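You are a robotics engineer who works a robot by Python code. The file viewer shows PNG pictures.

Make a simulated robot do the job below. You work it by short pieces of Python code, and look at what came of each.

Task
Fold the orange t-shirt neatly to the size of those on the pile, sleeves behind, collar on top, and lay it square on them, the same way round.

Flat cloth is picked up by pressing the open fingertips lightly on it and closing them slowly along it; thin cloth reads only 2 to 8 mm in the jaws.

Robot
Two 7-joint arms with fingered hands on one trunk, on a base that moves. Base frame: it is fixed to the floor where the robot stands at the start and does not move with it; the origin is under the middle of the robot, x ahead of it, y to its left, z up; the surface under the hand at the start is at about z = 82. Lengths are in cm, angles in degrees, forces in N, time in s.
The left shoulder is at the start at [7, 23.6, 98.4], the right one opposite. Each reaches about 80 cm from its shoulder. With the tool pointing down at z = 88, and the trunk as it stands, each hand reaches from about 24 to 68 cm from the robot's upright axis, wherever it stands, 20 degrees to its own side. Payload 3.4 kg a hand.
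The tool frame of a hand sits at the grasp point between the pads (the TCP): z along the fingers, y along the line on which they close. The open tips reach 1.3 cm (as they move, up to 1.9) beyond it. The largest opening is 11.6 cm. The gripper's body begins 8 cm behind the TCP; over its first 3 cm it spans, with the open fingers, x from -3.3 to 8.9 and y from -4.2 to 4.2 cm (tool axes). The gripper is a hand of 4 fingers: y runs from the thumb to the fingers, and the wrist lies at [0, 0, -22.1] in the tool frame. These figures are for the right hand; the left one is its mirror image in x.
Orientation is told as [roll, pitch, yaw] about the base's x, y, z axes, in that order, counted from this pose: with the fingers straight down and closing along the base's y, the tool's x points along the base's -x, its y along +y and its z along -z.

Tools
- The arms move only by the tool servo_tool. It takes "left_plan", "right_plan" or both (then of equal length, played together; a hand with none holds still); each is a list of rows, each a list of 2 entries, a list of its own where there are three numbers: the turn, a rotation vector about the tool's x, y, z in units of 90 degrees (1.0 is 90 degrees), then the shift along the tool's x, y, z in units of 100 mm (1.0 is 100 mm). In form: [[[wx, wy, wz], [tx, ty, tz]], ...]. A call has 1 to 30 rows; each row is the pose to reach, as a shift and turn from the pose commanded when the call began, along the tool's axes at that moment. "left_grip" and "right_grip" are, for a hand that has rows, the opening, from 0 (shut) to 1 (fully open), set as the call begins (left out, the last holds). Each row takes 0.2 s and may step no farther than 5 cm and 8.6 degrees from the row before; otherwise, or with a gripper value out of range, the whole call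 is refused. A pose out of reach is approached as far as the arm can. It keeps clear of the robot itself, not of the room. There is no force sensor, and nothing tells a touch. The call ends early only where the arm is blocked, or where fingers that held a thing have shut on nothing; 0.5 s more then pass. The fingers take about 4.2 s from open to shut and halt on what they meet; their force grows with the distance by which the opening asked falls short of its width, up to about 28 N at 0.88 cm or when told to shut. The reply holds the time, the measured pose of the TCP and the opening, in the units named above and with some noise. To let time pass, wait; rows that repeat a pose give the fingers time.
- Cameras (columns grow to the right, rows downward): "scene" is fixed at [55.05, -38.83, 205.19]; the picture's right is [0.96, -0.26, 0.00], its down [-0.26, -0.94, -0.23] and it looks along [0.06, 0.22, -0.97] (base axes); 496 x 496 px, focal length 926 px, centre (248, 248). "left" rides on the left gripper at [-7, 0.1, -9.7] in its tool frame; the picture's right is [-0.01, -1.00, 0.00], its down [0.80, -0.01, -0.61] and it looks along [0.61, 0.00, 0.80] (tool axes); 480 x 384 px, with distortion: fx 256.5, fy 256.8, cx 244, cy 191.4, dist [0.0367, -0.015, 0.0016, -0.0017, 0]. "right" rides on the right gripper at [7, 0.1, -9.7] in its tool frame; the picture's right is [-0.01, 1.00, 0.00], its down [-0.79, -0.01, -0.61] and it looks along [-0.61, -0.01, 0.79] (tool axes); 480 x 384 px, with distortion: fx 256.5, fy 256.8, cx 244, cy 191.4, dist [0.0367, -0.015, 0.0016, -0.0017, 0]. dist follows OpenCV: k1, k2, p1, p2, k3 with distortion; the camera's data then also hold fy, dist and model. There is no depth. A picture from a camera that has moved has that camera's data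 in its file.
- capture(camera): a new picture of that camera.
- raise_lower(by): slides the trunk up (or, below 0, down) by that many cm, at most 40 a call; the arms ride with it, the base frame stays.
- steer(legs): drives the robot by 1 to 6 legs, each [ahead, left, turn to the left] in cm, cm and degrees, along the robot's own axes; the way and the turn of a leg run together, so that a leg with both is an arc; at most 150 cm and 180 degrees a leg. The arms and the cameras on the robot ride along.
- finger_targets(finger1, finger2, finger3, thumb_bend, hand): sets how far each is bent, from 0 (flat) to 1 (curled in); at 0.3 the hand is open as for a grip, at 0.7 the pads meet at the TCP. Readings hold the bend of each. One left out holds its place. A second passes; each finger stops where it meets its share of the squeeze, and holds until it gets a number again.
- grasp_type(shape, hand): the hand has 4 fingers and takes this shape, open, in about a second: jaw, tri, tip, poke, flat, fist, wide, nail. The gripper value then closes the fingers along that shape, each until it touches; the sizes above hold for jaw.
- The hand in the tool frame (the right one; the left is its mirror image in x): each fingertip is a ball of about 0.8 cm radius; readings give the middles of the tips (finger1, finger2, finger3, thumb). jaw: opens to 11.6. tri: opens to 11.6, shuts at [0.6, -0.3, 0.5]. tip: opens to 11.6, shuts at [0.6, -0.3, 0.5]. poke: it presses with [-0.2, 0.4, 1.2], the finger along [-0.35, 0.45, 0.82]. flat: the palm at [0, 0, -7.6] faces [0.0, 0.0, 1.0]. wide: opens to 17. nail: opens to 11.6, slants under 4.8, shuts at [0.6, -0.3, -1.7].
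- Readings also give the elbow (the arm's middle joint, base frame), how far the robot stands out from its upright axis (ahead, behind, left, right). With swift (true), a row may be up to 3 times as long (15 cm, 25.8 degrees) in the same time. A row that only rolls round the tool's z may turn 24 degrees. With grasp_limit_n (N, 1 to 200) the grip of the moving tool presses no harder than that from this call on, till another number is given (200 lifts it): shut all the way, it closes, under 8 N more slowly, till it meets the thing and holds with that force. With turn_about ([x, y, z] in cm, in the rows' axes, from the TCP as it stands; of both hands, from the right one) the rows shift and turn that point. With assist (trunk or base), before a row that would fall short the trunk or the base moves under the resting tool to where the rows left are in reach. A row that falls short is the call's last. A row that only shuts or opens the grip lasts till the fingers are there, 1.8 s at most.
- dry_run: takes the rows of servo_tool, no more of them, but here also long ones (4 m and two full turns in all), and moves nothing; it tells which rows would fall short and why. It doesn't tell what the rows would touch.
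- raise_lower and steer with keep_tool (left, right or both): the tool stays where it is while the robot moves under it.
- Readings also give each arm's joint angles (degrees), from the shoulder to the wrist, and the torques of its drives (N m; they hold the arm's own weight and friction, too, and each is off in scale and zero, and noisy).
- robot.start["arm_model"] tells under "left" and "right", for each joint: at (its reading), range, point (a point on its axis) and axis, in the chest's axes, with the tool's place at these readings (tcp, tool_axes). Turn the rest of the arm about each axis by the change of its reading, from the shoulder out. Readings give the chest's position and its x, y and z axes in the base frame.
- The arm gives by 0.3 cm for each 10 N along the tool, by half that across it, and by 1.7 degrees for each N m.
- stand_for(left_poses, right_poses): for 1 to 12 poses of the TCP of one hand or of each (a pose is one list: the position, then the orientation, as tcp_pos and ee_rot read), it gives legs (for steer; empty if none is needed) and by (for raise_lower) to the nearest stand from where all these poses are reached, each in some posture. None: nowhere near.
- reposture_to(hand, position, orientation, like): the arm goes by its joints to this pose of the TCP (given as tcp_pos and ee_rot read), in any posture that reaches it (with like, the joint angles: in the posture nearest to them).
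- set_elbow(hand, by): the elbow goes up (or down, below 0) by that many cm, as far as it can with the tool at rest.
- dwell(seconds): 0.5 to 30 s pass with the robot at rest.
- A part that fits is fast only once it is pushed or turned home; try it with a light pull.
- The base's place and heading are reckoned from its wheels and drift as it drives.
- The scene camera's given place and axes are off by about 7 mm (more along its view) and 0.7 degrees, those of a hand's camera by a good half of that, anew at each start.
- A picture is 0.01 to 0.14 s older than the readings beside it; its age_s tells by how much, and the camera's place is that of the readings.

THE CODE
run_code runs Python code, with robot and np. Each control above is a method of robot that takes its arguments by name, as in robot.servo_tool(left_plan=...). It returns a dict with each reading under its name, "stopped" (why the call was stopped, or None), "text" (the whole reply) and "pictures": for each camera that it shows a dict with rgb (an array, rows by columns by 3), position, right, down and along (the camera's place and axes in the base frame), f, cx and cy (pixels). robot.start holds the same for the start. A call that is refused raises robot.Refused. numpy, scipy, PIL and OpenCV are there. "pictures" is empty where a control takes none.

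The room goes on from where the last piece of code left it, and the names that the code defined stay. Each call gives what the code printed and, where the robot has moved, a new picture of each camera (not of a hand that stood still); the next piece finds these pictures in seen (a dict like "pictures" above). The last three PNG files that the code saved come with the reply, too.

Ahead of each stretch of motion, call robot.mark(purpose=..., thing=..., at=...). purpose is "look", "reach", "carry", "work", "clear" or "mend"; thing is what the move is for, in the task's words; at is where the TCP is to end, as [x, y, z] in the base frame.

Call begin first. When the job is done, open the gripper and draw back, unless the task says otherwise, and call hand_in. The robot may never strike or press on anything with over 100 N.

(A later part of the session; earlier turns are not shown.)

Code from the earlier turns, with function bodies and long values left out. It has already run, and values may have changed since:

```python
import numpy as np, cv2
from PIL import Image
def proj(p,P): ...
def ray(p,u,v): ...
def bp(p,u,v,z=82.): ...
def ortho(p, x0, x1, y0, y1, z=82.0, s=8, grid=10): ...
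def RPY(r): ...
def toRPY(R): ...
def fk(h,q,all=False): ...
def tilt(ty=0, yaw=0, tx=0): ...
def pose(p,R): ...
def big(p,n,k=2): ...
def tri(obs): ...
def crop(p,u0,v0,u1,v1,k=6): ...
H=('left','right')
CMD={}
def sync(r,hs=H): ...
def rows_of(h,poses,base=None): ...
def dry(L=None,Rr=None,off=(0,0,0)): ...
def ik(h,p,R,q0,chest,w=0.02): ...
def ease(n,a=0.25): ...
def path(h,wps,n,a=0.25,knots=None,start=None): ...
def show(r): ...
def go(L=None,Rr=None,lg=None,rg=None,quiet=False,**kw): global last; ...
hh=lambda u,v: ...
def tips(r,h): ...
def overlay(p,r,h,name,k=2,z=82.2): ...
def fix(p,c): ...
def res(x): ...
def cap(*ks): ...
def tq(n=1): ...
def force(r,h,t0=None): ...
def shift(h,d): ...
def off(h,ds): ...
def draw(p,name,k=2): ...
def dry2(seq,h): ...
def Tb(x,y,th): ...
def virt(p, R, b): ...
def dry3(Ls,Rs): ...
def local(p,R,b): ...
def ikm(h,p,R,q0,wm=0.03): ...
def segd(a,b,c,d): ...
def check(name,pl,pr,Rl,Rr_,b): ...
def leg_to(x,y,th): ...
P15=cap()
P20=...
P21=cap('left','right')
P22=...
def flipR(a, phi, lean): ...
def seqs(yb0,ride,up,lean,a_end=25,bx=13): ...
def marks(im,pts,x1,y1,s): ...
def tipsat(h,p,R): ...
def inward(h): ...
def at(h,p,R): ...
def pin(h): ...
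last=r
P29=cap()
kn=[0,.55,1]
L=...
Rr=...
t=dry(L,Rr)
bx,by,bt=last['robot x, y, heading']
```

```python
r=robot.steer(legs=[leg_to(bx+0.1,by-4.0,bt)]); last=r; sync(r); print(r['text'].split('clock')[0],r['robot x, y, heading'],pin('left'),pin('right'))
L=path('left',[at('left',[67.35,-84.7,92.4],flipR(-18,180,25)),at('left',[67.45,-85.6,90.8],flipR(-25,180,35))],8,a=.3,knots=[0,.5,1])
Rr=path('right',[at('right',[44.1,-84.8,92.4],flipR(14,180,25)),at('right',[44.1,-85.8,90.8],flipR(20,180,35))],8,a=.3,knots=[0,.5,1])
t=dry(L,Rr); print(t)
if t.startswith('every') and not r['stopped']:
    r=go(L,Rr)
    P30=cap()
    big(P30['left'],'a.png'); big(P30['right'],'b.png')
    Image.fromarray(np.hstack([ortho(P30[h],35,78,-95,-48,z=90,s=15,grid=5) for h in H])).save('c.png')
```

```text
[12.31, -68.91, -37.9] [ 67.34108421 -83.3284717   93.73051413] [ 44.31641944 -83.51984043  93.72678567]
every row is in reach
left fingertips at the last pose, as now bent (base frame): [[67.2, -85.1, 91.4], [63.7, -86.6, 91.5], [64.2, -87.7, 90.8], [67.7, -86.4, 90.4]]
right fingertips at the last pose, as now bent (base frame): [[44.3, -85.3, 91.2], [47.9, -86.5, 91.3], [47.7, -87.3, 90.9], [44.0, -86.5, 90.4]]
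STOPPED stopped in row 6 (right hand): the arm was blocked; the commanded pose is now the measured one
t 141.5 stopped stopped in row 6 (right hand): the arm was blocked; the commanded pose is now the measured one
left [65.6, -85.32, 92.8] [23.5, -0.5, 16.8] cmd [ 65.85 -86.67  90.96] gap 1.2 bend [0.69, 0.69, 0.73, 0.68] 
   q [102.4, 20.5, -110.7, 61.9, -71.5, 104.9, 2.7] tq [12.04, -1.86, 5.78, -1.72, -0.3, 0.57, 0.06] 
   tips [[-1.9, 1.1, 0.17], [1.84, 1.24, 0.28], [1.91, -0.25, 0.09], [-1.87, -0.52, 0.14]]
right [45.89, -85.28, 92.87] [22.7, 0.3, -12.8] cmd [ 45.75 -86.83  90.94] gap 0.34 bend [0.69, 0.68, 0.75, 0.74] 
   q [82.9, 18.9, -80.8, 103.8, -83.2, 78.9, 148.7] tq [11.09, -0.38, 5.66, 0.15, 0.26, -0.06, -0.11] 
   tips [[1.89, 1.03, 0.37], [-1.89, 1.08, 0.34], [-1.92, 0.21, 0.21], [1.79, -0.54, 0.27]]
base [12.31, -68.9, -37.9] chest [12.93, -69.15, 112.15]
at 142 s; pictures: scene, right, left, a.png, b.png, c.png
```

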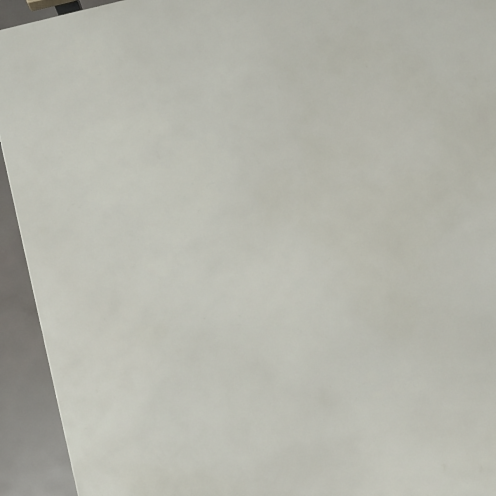

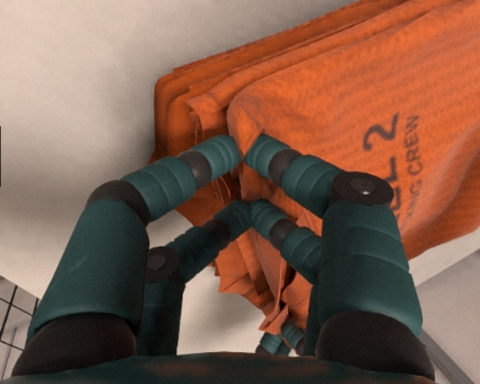

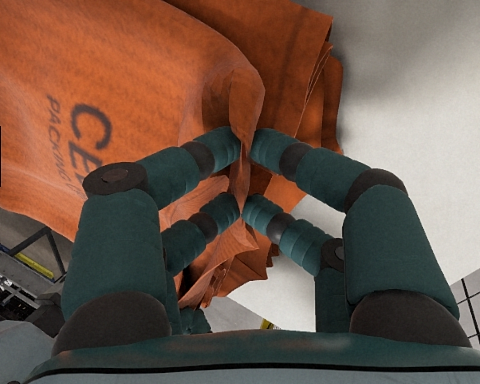

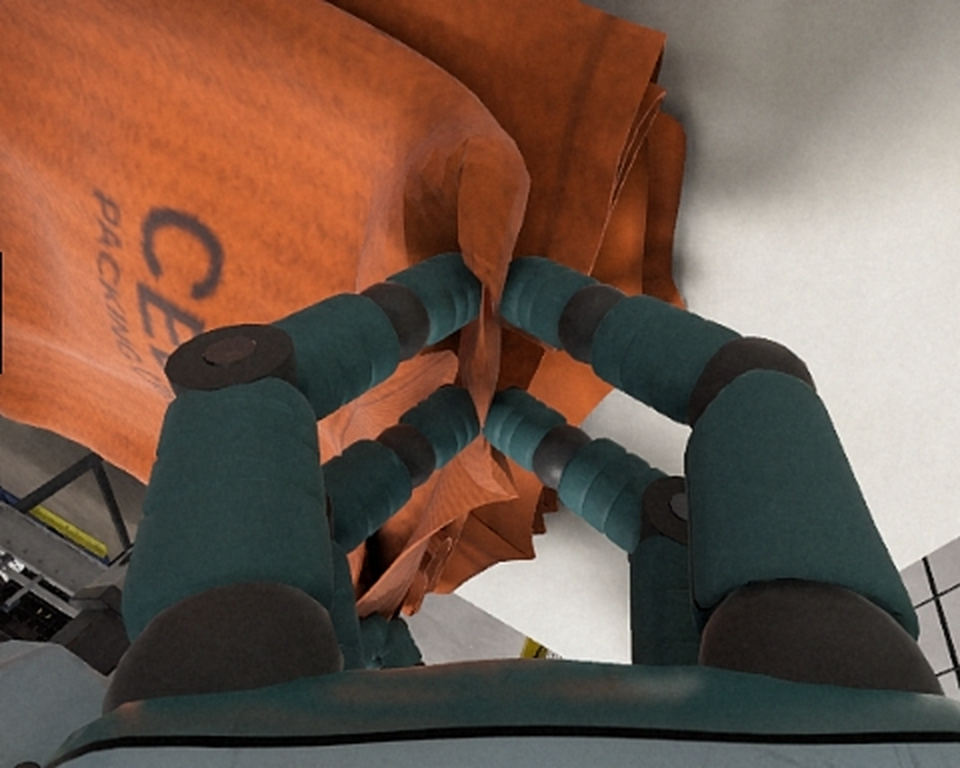

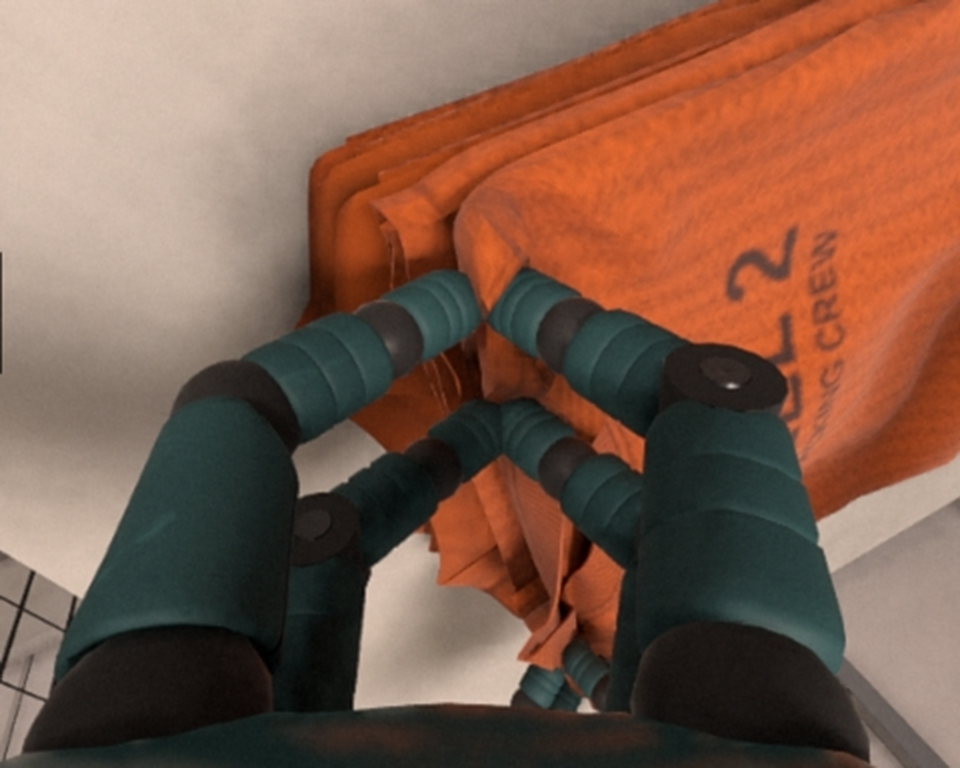

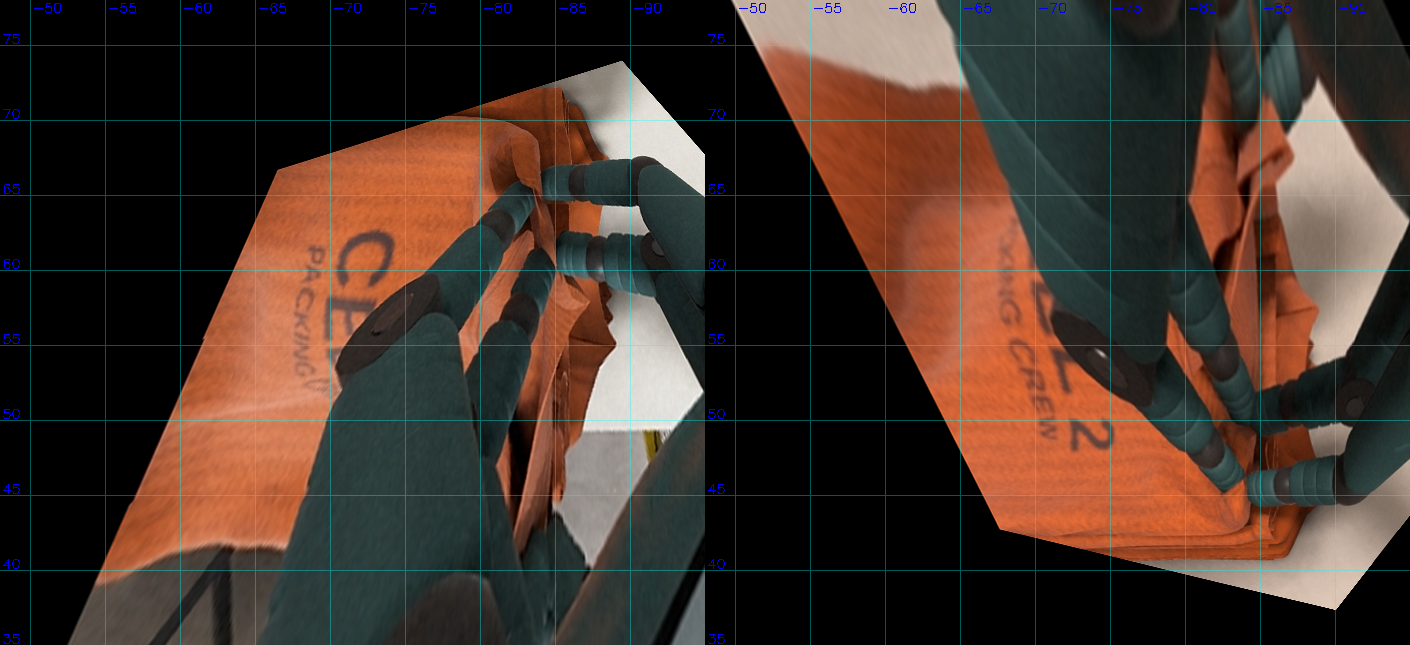

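```python
print(last['text'])
sync(last)
b=(*last['robot x, y, heading'],8)
for h in H:
    P,RR,pp=fk(h,np.array(last[h+'_joint angles']),True)
    Mx=np.array(last['chest axes']).T
    print(h,[(Mx@x+last['chest position']).round().tolist() for x in (pp[1],pp[3],pp[5],P)])
Image.fromarray(np.vstack([crop(P20['left'],0,240,480,340,2),crop(P21['left'],0,200,480,340,2),crop(P22['left'],0,230,480,340,2)])).save('a.png')
Image.fromarray(np.hstack([crop(P29['right'],0,270,60,384,6),crop(P30['right'],0,270,60,384,6),crop(P29['left'],420,260,480,374,6),crop(P30['left'],420,260,480,374,6)])).save('b.png')
```

```text
clock: 141.5
left_tcp_pos: [65.6, -85.32, 92.8]
left_ee_rot: [23.5, -0.5, 16.8]
left_finger_gap: 1.2
left_shape: jaw
left_bend: [0.69, 0.69, 0.73, 0.68]
left_fingertips: [[-1.9, 1.1, 0.17], [1.84, 1.24, 0.28], [1.91, -0.25, 0.09], [-1.87, -0.52, 0.14]]
left_joint angles: [102.4, 20.5, -110.7, 61.9, -71.5, 104.9, 2.7]
left_joint torques: [12.04, -1.86, 5.78, -1.72, -0.3, 0.57, 0.06]
left_elbow: [57.6, -65.2, 116.9]
right_tcp_pos: [45.89, -85.28, 92.87]
right_ee_rot: [22.7, 0.3, -12.8]
right_finger_gap: 0.34
right_shape: jaw
right_bend: [0.69, 0.68, 0.75, 0.74]
right_fingertips: [[1.89, 1.03, 0.37], [-1.89, 1.08, 0.34], [-1.92, 0.21, 0.21], [1.79, -0.54, 0.27]]
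right_joint angles: [82.9, 18.9, -80.8, 103.8, -83.2, 78.9, 148.7]
right_joint torques: [11.09, -0.38, 5.66, 0.15, 0.26, -0.06, -0.11]
right_elbow: [20.9, -113.3, 109.3]
left joints allow a turn about the tool's z of: [170.0, -180.0]
right joints allow a turn about the tool's z of: [20.0, -320.0]
trunk travel left (down, up): [-62.8, 31.2]
robot x, y, heading: [12.31, -68.9, -37.9]
stands out: [65.0, 26.0, 38.0, 35.0]
chest position: [12.93, -69.15, 112.15]
chest axes: [[0.7897, -0.6135, -0.0025], [0.6135, 0.7897, -0.0013], [0.0027, -0.0005, 1.0]]
stopped in row 6 (right hand): the arm was blocked; the commanded pose is now the measured one
left [[33.0, -55.0, 112.0], [58.0, -65.0, 117.0], [68.0, -94.0, 113.0], [66.0, -85.0, 93.0]]
right [[4.0, -92.0, 112.0], [21.0, -113.0, 109.0], [44.0, -93.0, 113.0], [46.0, -85.0, 93.0]]
at 142 s; pictures: a.png, b.png
```

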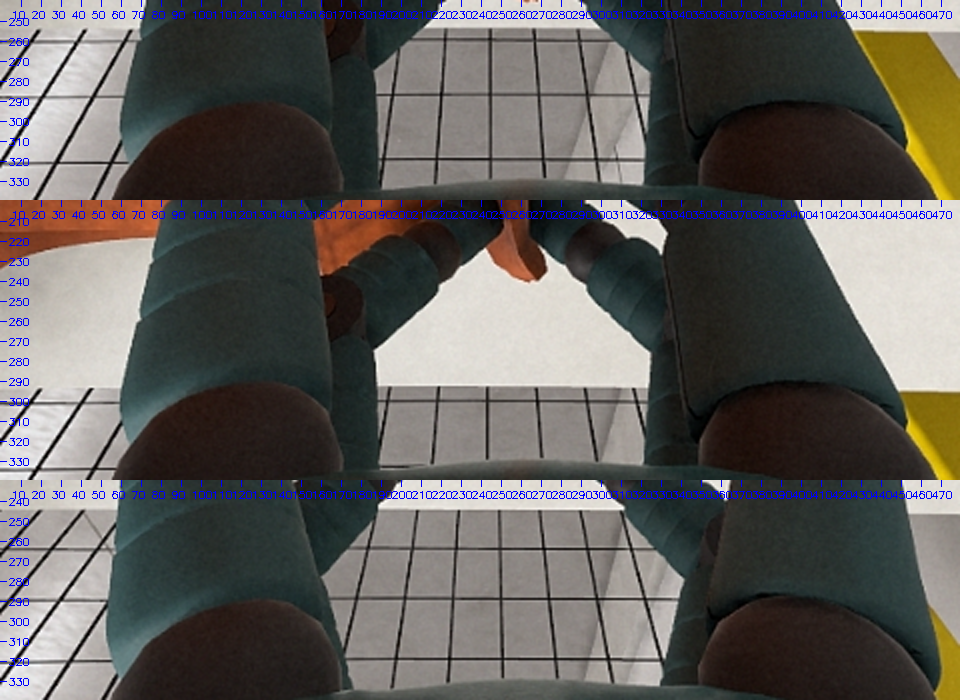

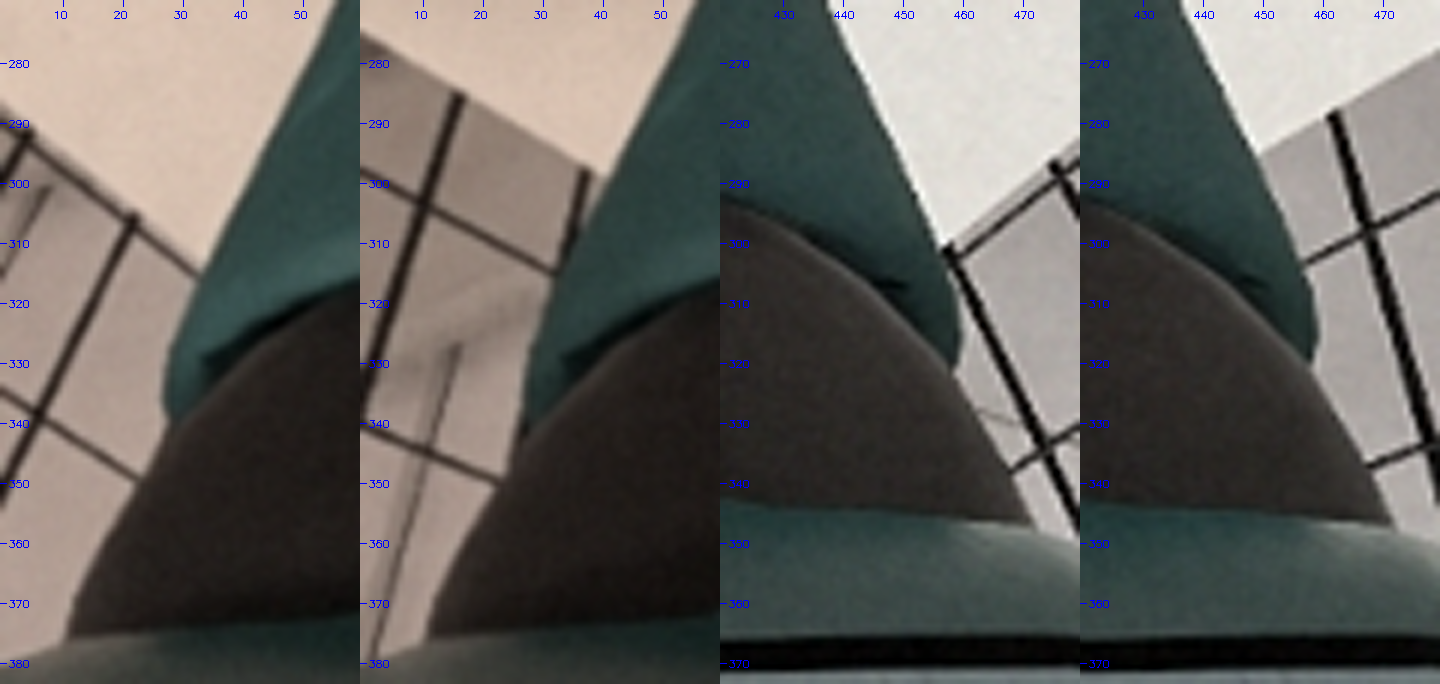

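```python
def onY(p,u,v,Y):
    d=ray(p,u,v); return (p['position']+d*(Y-p['position'][1])/d[1])[[0,2]].round(1).tolist()
for Y in (-115,-120,-125,-130,-137):
    print(Y,'P20',[onY(P20['left'],*a,Y) for a in [(194.5,287),(220,287),(245,287.5),(270,287.5),(245.5,319),(245,259.5)]])
    print('    P21',[onY(P21['left'],*a,Y) for a in [(219,300),(244,300),(269,300.5),(244,333)]])
    print('    P22',[onY(P22['left'],*a,Y) for a in [(203,289),(226,289),(249.5,289),(273,289.5),(249.5,319.5),(250,264)]])
    print('    P30',[onY(P30['left'],*a,Y) for a in [(467.5,307.5),(477.5,343.5)]],[onY(P30['right'],*a,Y) for a in [(10.5,304)]],'P29',[onY(P29['left'],*a,Y) for a in [(473.5,344),(458,312)]],[onY(P29['right'],*a,Y) for a in [(6,338),(21,307)]])
```

```text
-115 P20 [[58.8, 81.8], [63.0, 81.8], [67.1, 81.9], [71.2, 81.9], [67.2, 86.7], [67.1, 76.8]]
    P21 [[63.2, 76.7], [67.2, 76.7], [71.2, 76.8], [67.2, 81.7]]
    P22 [[63.5, 82.5], [67.3, 82.4], [71.2, 82.4], [75.1, 82.5], [71.2, 87.4], [71.4, 77.4]]
    P30 [[48.3, 73.8], [48.3, 78.6]] [[64.8, 72.4]] P29 [[39.5, 78.3], [39.4, 73.3]] [[73.3, 76.8], [73.3, 71.9]]
-120 P20 [[57.8, 79.5], [62.5, 79.5], [67.2, 79.6], [71.8, 79.6], [67.2, 85.0], [67.2, 73.8]]
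    P21 [[62.7, 73.8], [67.2, 73.8], [71.7, 73.9], [67.2, 79.5]]
    P22 [[62.7, 79.3], [67.0, 79.3], [71.4, 79.3], [75.8, 79.3], [71.3, 84.9], [71.6, 73.6]]
    P30 [[43.9, 68.8], [43.9, 74.4]] [[69.7, 67.0]] P29 [[34.8, 74.5], [34.6, 68.8]] [[78.5, 72.8], [78.5, 67.2]]
-125 P20 [[56.9, 77.2], [62.1, 77.2], [67.2, 77.3], [72.3, 77.2], [67.3, 83.3], [67.2, 70.9]]
    P21 [[62.2, 70.9], [67.2, 70.9], [72.3, 70.9], [67.3, 77.2]]
    P22 [[61.9, 76.1], [66.6, 76.1], [71.6, 76.1], [76.5, 76.2], [71.5, 82.4], [71.8, 69.8]]
    P30 [[39.5, 63.8], [39.5, 70.2]] [[74.5, 61.7]] P29 [[30.0, 70.7], [29.9, 64.4]] [[83.6, 68.8], [83.6, 62.4]]
-130 P20 [[55.9, 74.9], [61.7, 74.9], [67.3, 75.0], [72.9, 74.9], [67.4, 81.6], [67.3, 68.0]]
    P21 [[61.7, 68.0], [67.3, 67.9], [72.8, 68.0], [67.3, 74.9]]
    P22 [[61.0, 73.0], [66.3, 72.9], [71.7, 72.9], [77.1, 73.0], [71.6, 79.9], [72.0, 66.0]]
    P30 [[35.1, 58.8], [35.1, 66.0]] [[79.3, 56.4]] P29 [[25.3, 67.0], [25.1, 59.9]] [[88.8, 64.8], [88.8, 57.7]]
-137 P20 [[54.6, 71.6], [61.0, 71.6], [67.4, 71.7], [73.7, 71.7], [67.5, 79.2], [67.4, 63.9]]
    P21 [[61.0, 63.9], [67.3, 63.8], [73.6, 63.9], [67.3, 71.7]]
    P22 [[59.9, 68.5], [65.8, 68.5], [72.0, 68.5], [78.1, 68.6], [71.8, 76.3], [72.2, 60.6]]
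    P30 [[28.9, 51.7], [28.9, 60.2]] [[86.1, 49.0]] P29 [[18.6, 61.7], [18.5, 53.6]] [[96.0, 59.2], [96.0, 51.1]]
at 142 s; pictures: none, as the robot has not moved
```

```python
robot.mark(purpose="mend",thing="right elbow, clear of the fence",at=last['right_tcp_pos'])
r=robot.set_elbow(hand='right',by=19); last=r; print(r['text'].split('clock')[0]); sync(r); show(r); print(r['right_elbow'],pin('left'),pin('right'))
```

```text
t 144.1 stopped None
left [65.65, -85.41, 92.79] [23.3, -0.4, 16.7] cmd [ 65.65 -85.41  92.79] gap 1.19 bend [0.69, 0.69, 0.73, 0.68] 
   q [102.3, 20.9, -110.2, 62.3, -71.8, 105.0, 2.8] tq [12.74, -0.21, 5.66, -0.29, -0.34, 0.32, 0.12] 
   tips [[-1.9, 1.1, 0.17], [1.84, 1.24, 0.28], [1.91, -0.25, 0.09], [-1.87, -0.52, 0.14]]
right [45.92, -85.42, 92.86] [22.8, 0.3, -12.9] cmd [ 45.92 -85.42  92.86] gap 0.34 bend [0.69, 0.68, 0.75, 0.74] 
   q [129.1, 7.5, -126.3, 103.8, -30.1, 43.2, 122.7] tq [11.02, 1.63, 3.98, -3.13, 0.21, 0.12, -0.04] 
   tips [[1.91, 0.97, 0.43], [-1.89, 1.08, 0.34], [-1.92, 0.21, 0.21], [1.79, -0.54, 0.27]]
base [12.31, -68.91, -37.9] chest [12.94, -69.29, 112.09]
[20.5, -106.8, 128.1] [ 67.39757606 -84.61797958  92.58706757] [ 44.14855784 -84.63871027  92.64417822]
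at 144 s; pictures: scene
```

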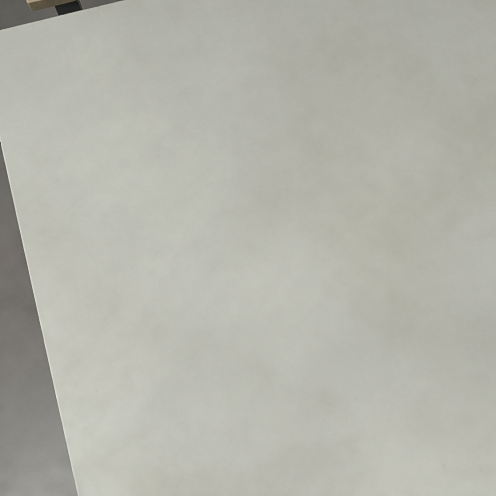

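```python
robot.mark(purpose="work",thing="shoulders of the orange t-shirt, laid on the pile",at=[65.8,-86.6,91])
L=path('left',[at('left',[67.45,-85.7,90.9],flipR(-24,180,33))],5,a=.4)
Rr=path('right',[at('right',[44.1,-85.8,90.9],flipR(17,180,29))],5,a=.4)
t=dry(L,Rr); print(t)
if t.startswith('every'):
    t0=tq()
    r=go(L,Rr); print(r['right_elbow'])
    if r['stopped']: sync(r)
    for h in H: print(h,force(r,h,t0[h]))
    P31=cap()
    big(P31['left'],'a.png'); big(P31['right'],'b.png')
```

```text
every row is in reach
left fingertips at the last pose, as now bent (base frame): [[67.1, -85.0, 91.5], [63.6, -86.4, 91.6], [64.2, -87.6, 90.8], [67.7, -86.4, 90.7]]
right fingertips at the last pose, as now bent (base frame): [[44.3, -85.1, 91.2], [47.9, -86.1, 91.3], [47.7, -86.9, 91.0], [44.0, -86.4, 90.6]]
t 146.4 stopped None
left [65.86, -86.75, 91.03] [33.1, -0.1, 23.8] cmd [ 65.83 -86.74  91.07] gap 1.18 bend [0.69, 0.69, 0.73, 0.68] 
   q [93.9, 3.9, -112.8, 30.2, -71.1, 115.1, -4.7] tq [12.77, -0.93, 3.33, -0.93, -0.38, 0.39, 0.08] 
   tips [[-1.9, 1.1, 0.17], [1.84, 1.24, 0.28], [1.91, -0.25, 0.09], [-1.87, -0.52, 0.14]]
right [45.8, -86.65, 91.12] [28.8, 0.0, -16.9] cmd [ 45.8  -86.73  91.08] gap 0.34 bend [0.69, 0.68, 0.75, 0.74] 
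   q [125.0, 13.2, -128.4, 106.9, -30.5, 37.0, 120.7] tq [10.91, 1.04, 4.15, -2.52, 0.21, 0.03, -0.07] 
   tips [[1.91, 0.97, 0.43], [-1.89, 1.08, 0.34], [-1.92, 0.21, 0.21], [1.79, -0.54, 0.27]]
base [12.31, -68.91, -37.9] chest [12.93, -69.3, 112.09]
[19.5, -109.5, 126.2]
left [-0.2 -1.1  0.6]
right [ 1.1 -0.7  0.4]
at 146 s; pictures: scene, right, left, a.png, b.png
```

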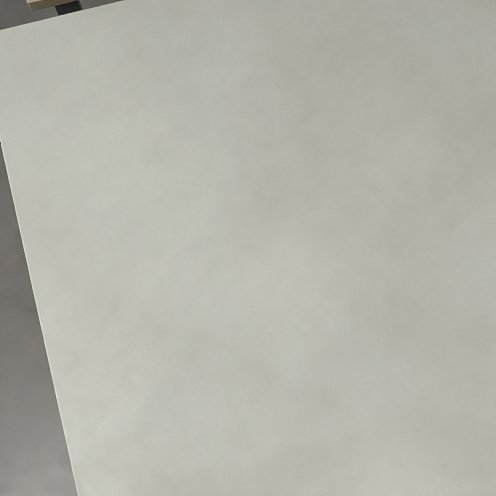

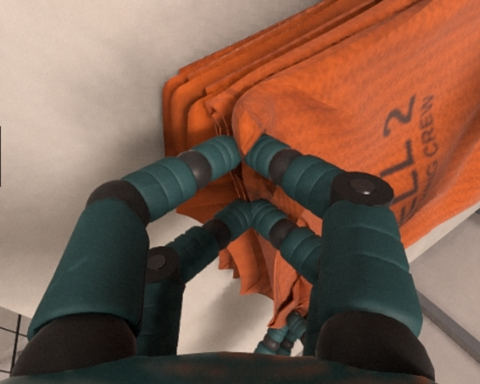

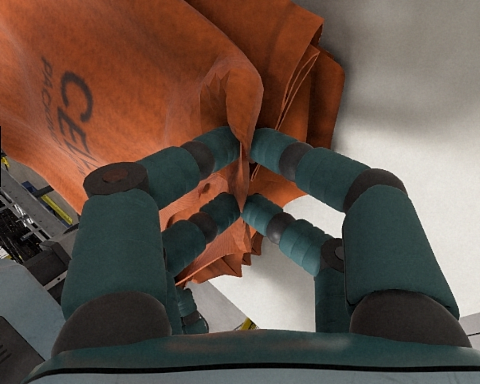

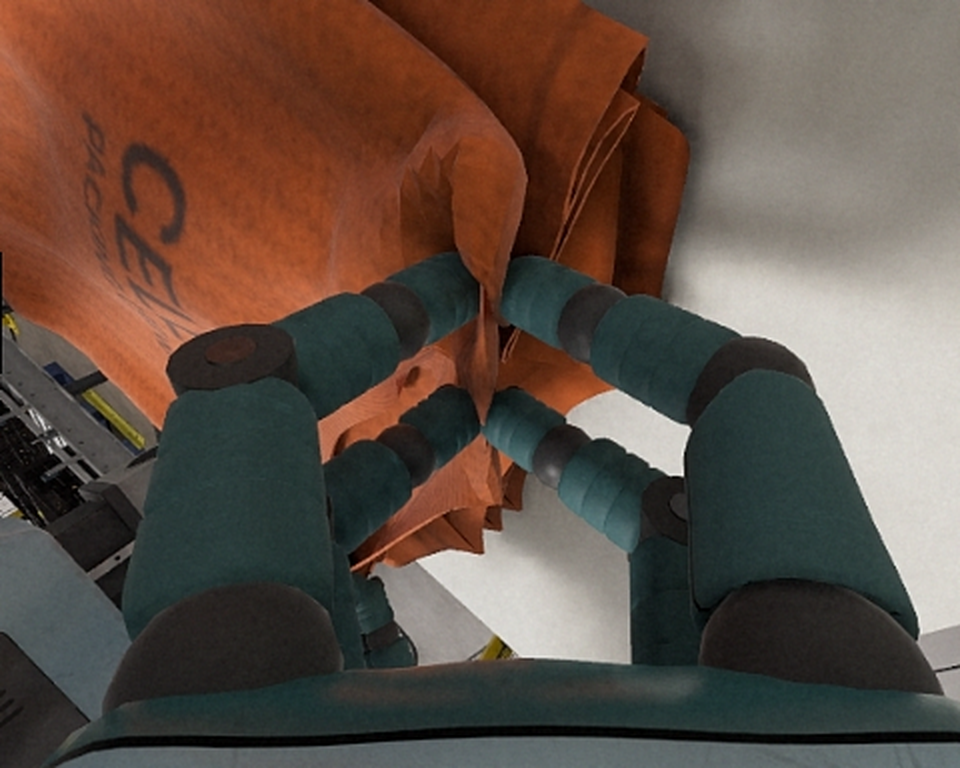

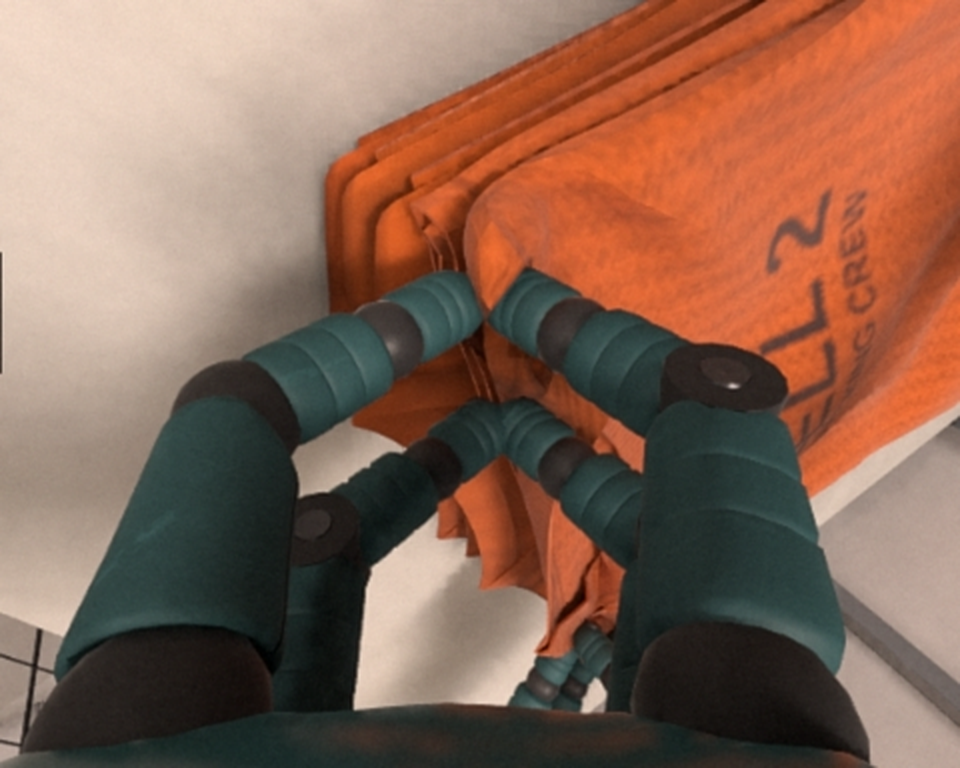

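```python
prof=[(0,0,1),(0.1,0,.97),(.35,0,.88),(.8,0,.75),(1.5,0,.6),(2.4,0,.45),(3.4,0,.3),(4.5,0,.17),(5.5,0,.07),(6.4,.3,0),(7.0,1.3,0),(7.2,3.2,0),(6.9,5.8,0),(6.2,8.3,0),(5.7,9.6,0)]
pl,pr=CMD['left'][0],CMD['right'][0]
L=[(pl+[0.08*d,-d,z-0.1*(1-k)],flipR(-(12+12*k),180,33*k)) for d,z,k in prof]
Rr=[(pr+[-0.03*d,-d,z-0.1*(1-k)],flipR(8+9*k,180,29*k)) for d,z,k in prof]
print([round((p-R[:,2]*22.1)[1],1) for p,R in Rr])
t=dry(L,Rr); print(t)
if t.startswith('every'):
    robot.mark(purpose="clear",thing="orange t-shirt on the pile",at=L[-1][0].tolist())
    r=go(L[:10],Rr[:10],2.6,2.6,quiet=True); print(r['right_elbow'])
    if not r['stopped'] and r['right_elbow'][1]>-111:
        r=go(L[10:],Rr[10:]); print(r['right_elbow'])
    if r['stopped']: sync(r)
    P32=cap()
    big(P32['left'],'a.png'); big(P32['right'],'b.png')
    Image.fromarray(np.hstack([ortho(P32[h],35,78,-97,-50,z=89.5,s=15,grid=5) for h in H])).save('c.png')
```

```text
[np.float64(-97.0), np.float64(-96.8), np.float64(-96.2), np.float64(-95.4), np.float64(-94.7), np.float64(-94.0), np.float64(-93.4), np.float64(-93.1), np.float64(-93.0), np.float64(-93.1), np.float64(-93.7), np.float64(-93.9), np.float64(-93.6), np.float64(-92.9), np.float64(-92.4)]
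every row is in reach
left fingertips at the last pose, as now bent (base frame): [[67.9, -90.9, 100.4], [64.2, -91.6, 100.4], [64.5, -93.1, 100.5], [68.2, -92.6, 100.5]]
right fingertips at the last pose, as now bent (base frame): [[43.9, -91.1, 100.2], [47.7, -91.5, 100.3], [47.5, -92.4, 100.4], [43.8, -92.6, 100.3]]
[21.6, -102.1, 130.3]
t 151.2 stopped None
left [66.28, -92.34, 100.56] [0.0, 0.1, 11.9] cmd [ 66.29 -92.44 100.57] gap 2.51 bend [0.61, 0.61, 0.61, 0.61] 
   q [109.6, 24.6, -102.6, 67.4, -72.1, 93.0, 1.1] tq [12.33, -1.2, 6.19, -0.22, -0.24, 0.04, 0.06] 
   tips [[-1.9, 2.09, 0.5], [1.91, 2.16, 0.49], [1.94, -2.11, 0.49], [-1.91, -2.05, 0.53]]
right [45.68, -92.4, 100.58] [0.0, 0.0, -8.0] cmd [ 45.63 -92.43 100.58] gap 2.56 bend [0.61, 0.61, 0.61, 0.61] 
   q [143.6, 2.2, -127.4, 95.8, -32.8, 65.3, 120.9] tq [9.95, 3.73, 2.73, -4.09, 0.03, 0.16, -0.06] 
   tips [[1.91, 2.09, 0.57], [-1.85, 2.06, 0.38], [-1.9, -2.1, 0.37], [1.79, -2.09, 0.51]]
base [12.31, -68.91, -37.9] chest [12.95, -69.26, 112.25]
[18.4, -101.9, 133.3]
at 151 s; pictures: scene, right, left, a.png, b.png, c.png
```

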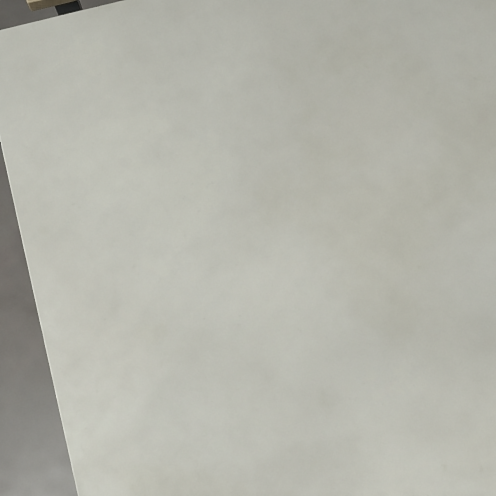

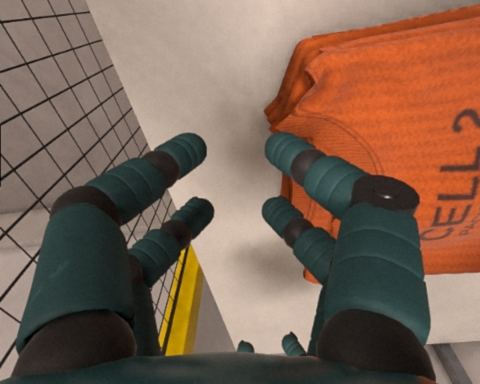

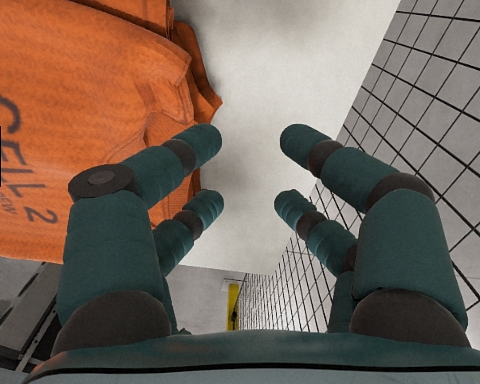

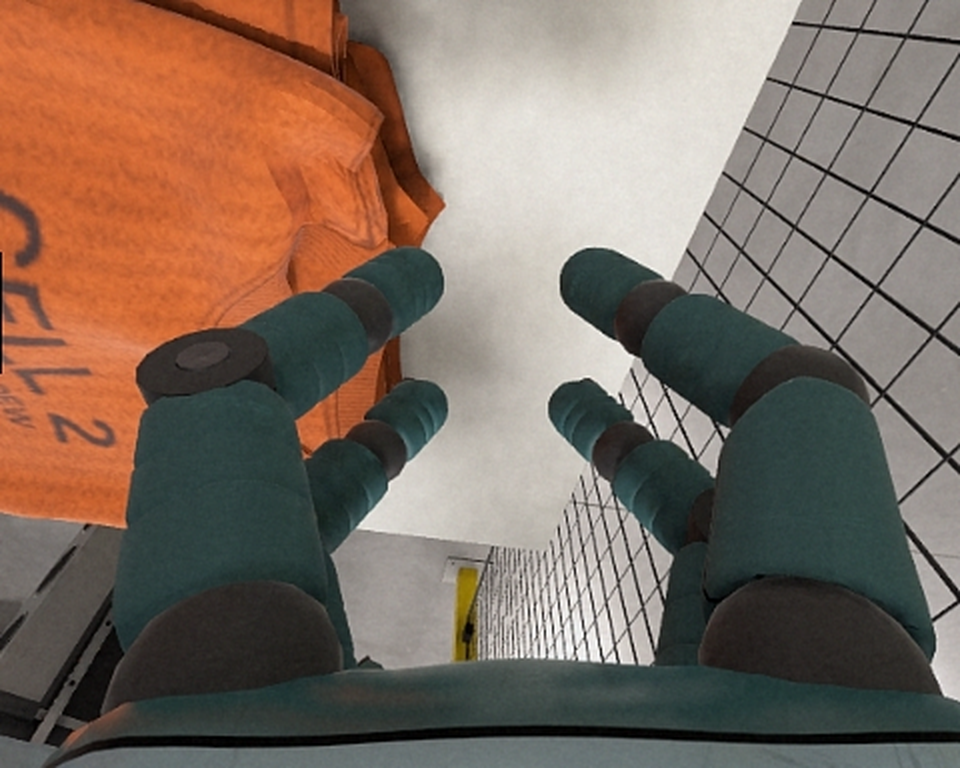

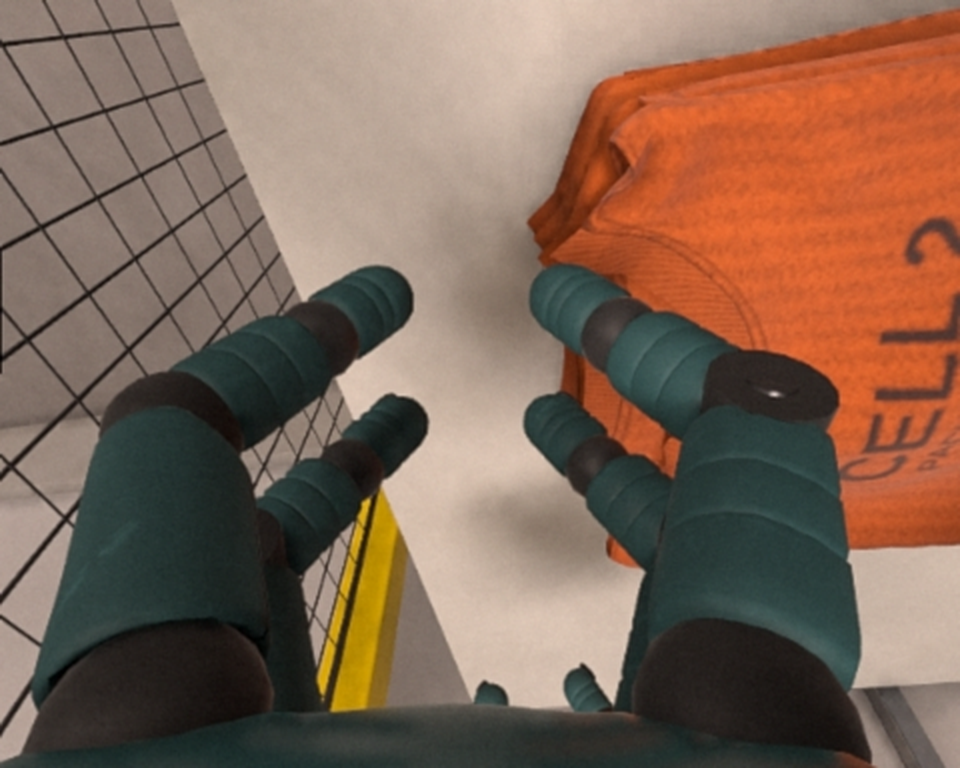

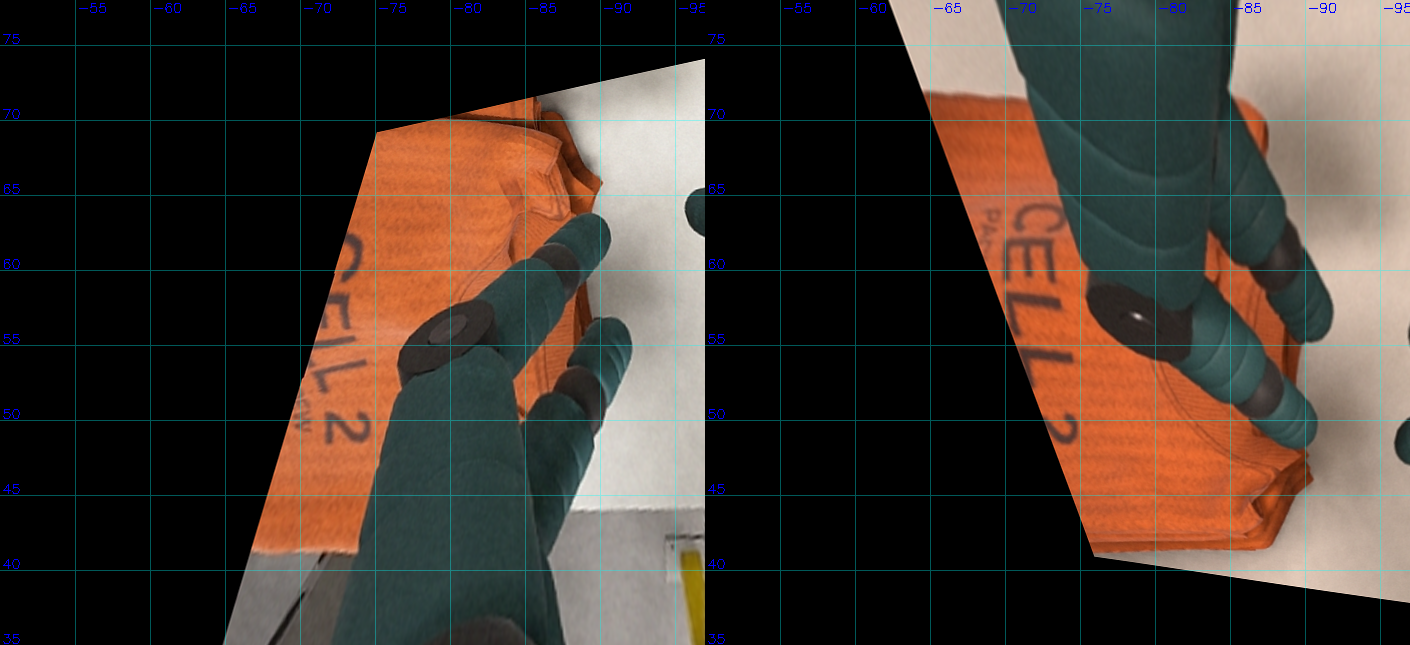

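```python
Image.fromarray(crop(P32['left'],100,0,240,160,6)).save('c.png')
L=path('left',[([70,-74,108],tilt(0,0))],14,a=.3)
Rr=path('right',[([42,-73,110],tilt(0,0))],14,a=.3)
t=dry(L,Rr); print(t)
if t.startswith('every'):
    robot.mark(purpose="clear",thing="orange t-shirt on the pile",at=[70,-74,108])
    r=go(L,Rr,11.6,11.6); print(r['right_elbow'])
    P33=cap()
    big(P33['left'],'a.png'); big(P33['right'],'b.png')
```

```text
every row is in reach
left fingertips at the last pose, as now bent (base frame): [[71.9, -71.8, 107.5], [68.1, -71.7, 107.5], [68.1, -76.0, 107.5], [71.9, -76.0, 107.5]]
right fingertips at the last pose, as now bent (base frame): [[40.1, -70.8, 109.5], [43.9, -70.9, 109.6], [43.9, -75.0, 109.6], [40.2, -75.0, 109.5]]
t 155.5 stopped None
left [69.96, -73.96, 107.98] [0.1, -0.1, -0.1] cmd [ 70. -74. 108.] gap 11.49 bend [0.3, 0.3, 0.3, 0.3] 
   q [120.6, 56.0, -99.1, 88.4, -73.5, 106.7, -18.8] tq [9.54, -3.85, 6.84, 0.21, -0.24, -0.06, 0.04] 
   tips [[-1.93, 6.63, 0.54], [1.83, 6.69, 0.5], [1.98, -6.6, 0.41], [-1.87, -6.6, 0.55]]
right [41.98, -72.91, 109.98] [-0.2, -0.2, -0.2] cmd [ 42. -73. 110.] gap 11.61 bend [0.3, 0.3, 0.3, 0.28] 
   q [150.7, -11.9, -100.6, 83.4, -27.4, 80.3, 135.6] tq [6.54, 7.25, 2.12, -4.66, -0.03, 0.05, -0.03] 
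   tips [[1.93, 6.64, 0.58], [-1.87, 6.59, 0.52], [-1.92, -6.58, 0.5], [1.84, -6.6, 0.53]]
base [12.31, -68.91, -37.9] chest [12.94, -69.09, 112.19]
[19.3, -93.5, 134.8]
at 156 s; pictures: scene, right, left, c.png, a.png, b.png
```

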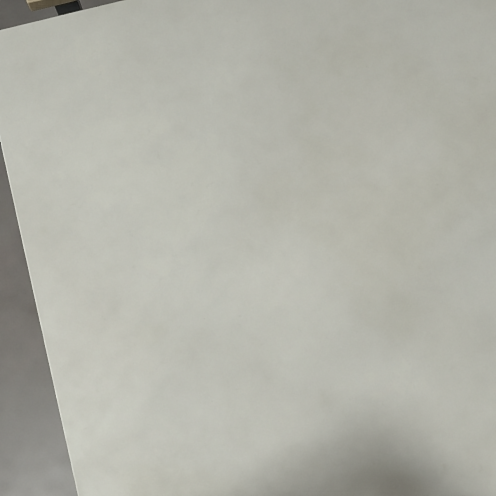

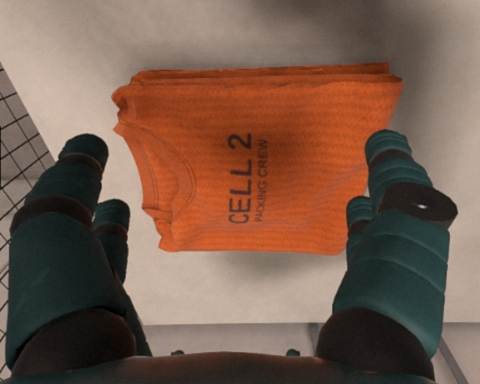

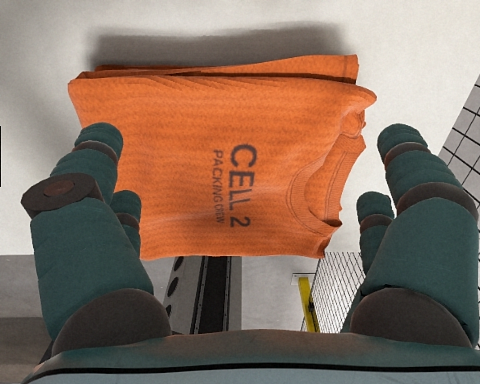

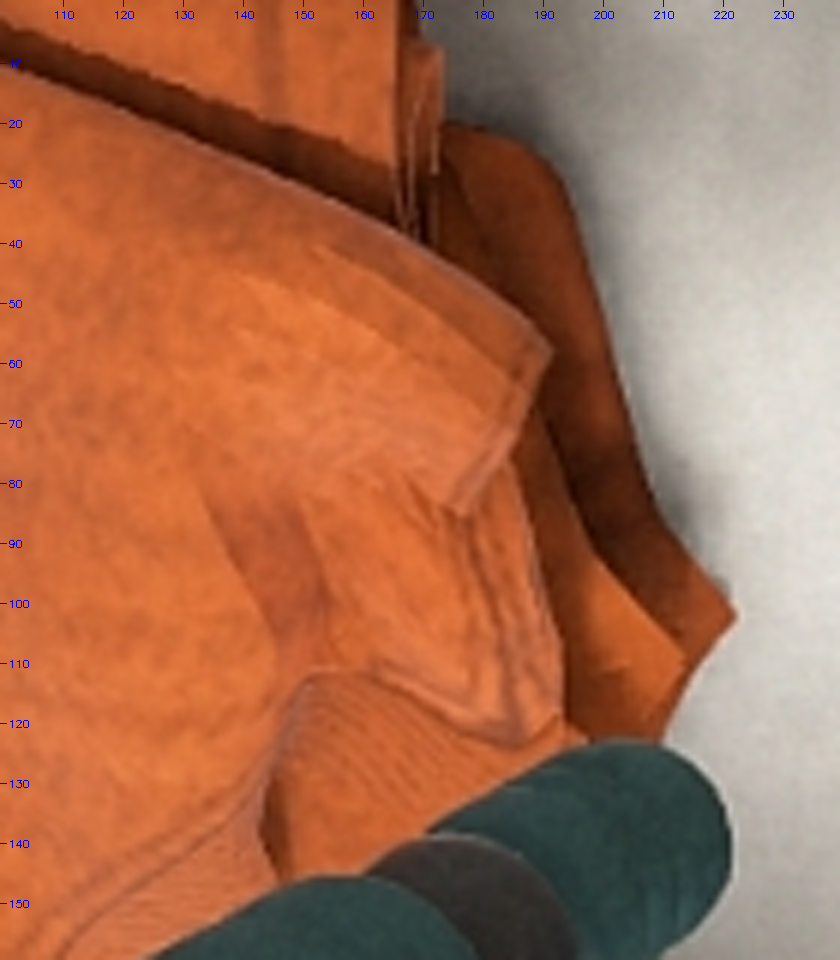

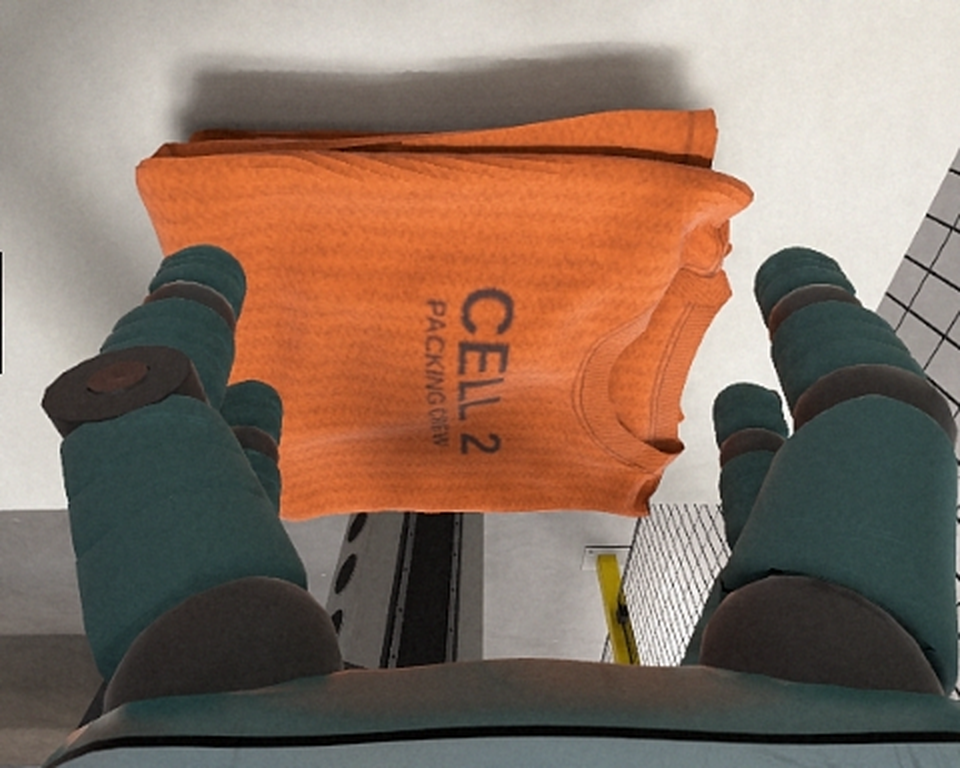

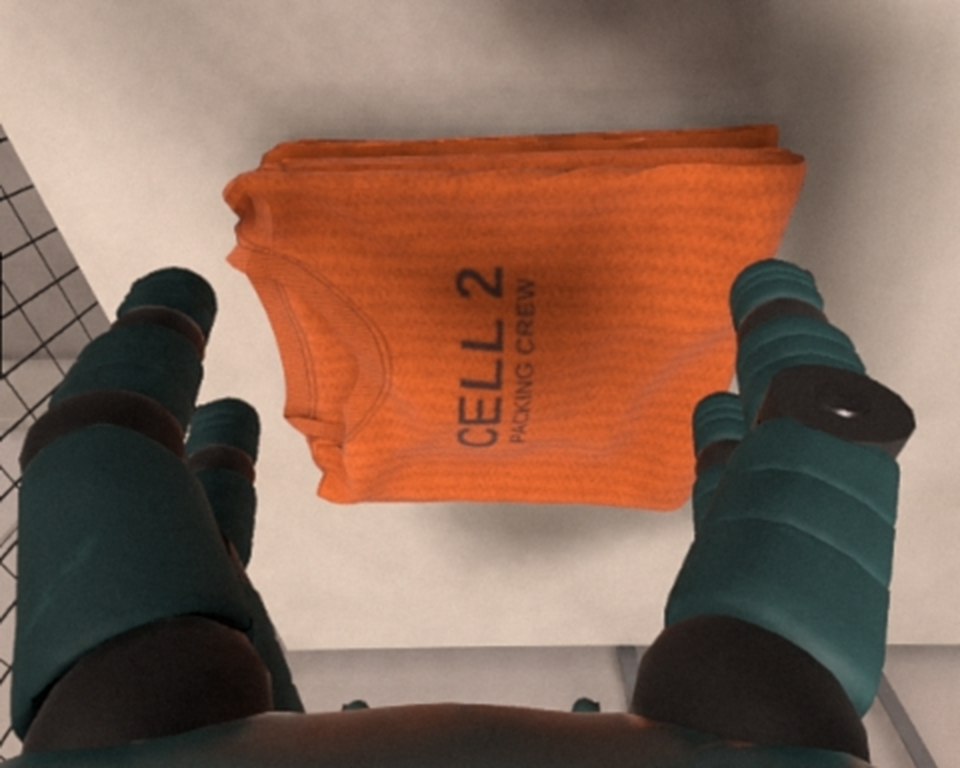

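```python
pr_,pl_=P33['right'],P33['left']
for n,a,b in [('C',(478,437),(488,300)),('2',(480,282),(480,445)),('P',(518,438),(437,305)),('W',(526,285),(438,440)),('front collar',(389,372),(578,385)),('near tip',(227,259),(684,449)),('far tip',(285,415),(732,293)),('far sh',(318,493),(752,197)),('fold far',(685,505),(138,168)),('fold near',(804,162),(285,518))]:
    print(n,tri([(pr_,*hh(*a)),(pl_,*hh(*b))]))
for z in (88.5,90):
    print(z,'hem far',[bp(pl_,*hh(*a),z).round(1)[:2].tolist() for a in [(712,110),(620,110),(520,125),(400,137),(170,143)]],'top far',[bp(pl_,*hh(*a),z).round(1)[:2].tolist() for a in [(720,172),(560,152),(300,152),(140,162)]])
    print(z,'near',[bp(pr_,*hh(*a),z).round(1)[:2].tolist() for a in [(262,170),(500,168),(790,152),(805,162),(780,255)]])
print('pile',[bp(pr_,*hh(*a),85).round(1)[:2].tolist() for a in [(280,143),(777,125)]],[bp(pl_,*hh(*a),83).round(1)[:2].tolist() for a in [(195,131),(400,131)]])
Image.fromarray(np.hstack([ortho(P33[h],36,78,-95,-50,z=90,s=16,grid=5) for h in H])).save('a.png')
Image.fromarray(crop(pl_,270,45,390,270,5)).save('b.png')
Image.fromarray(crop(pr_,100,65,220,265,5)).save('c.png')
```

```text
C (array([ 62.28, -73.55,  90.31]), [[0.2, 0.0], [0.2, 0.0]])
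2 (array([ 49.46, -73.08,  89.44]), [[0.6, 0.0], [0.5, 0.0]])
P (array([ 62.1 , -70.47,  90.66]), [[-0.0, 0.0], [-0.1, 0.0]])
W (array([ 49.81, -69.99,  89.27]), [[1.4, 0.1], [1.2, -0.0]])
front collar (array([ 55.9 , -79.69,  90.3 ]), [[0.2, -0.0], [0.2, 0.0]])
near tip (array([ 48.19, -89.25,  88.42]), [[0.4, -0.1], [0.3, 0.1]])
far tip (array([ 61.7 , -89.16,  88.05]), [[-0.2, 0.1], [-0.2, -0.1]])
far sh (array([ 68.43, -87.31,  90.39]), [[-0.2, 0.1], [-0.3, -0.1]])
fold far (array([ 69.7 , -56.13,  91.02]), [[-0.6, -0.2], [-1.2, 0.1]])
fold near (array([ 42.05, -56.4 ,  90.71]), [[-6.0, -0.6], [-3.6, 1.4]])
88.5 hem far [[72.2, -84.9], [72.2, -80.2], [71.4, -75.1], [70.8, -68.8], [70.3, -56.8]] top far [[69.2, -86.1], [70.2, -77.3], [70.0, -63.5], [69.3, -54.9]]
88.5 near [[42.8, -85.5], [42.8, -71.9], [42.2, -55.4], [42.7, -54.4], [48.3, -53.9]]
90 hem far [[72.4, -84.3], [72.4, -79.9], [71.7, -75.0], [71.1, -69.1], [70.7, -57.6]] top far [[69.6, -85.5], [70.5, -77.1], [70.3, -64.0], [69.7, -55.8]]
90 near [[42.4, -84.9], [42.4, -71.9], [41.8, -56.3], [42.3, -55.3], [47.7, -54.8]]
pile [[42.1, -85.4], [41.4, -54.8]] [[69.8, -55.5], [70.0, -68.0]]
at 156 s; pictures: a.png, b.png, c.png
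```

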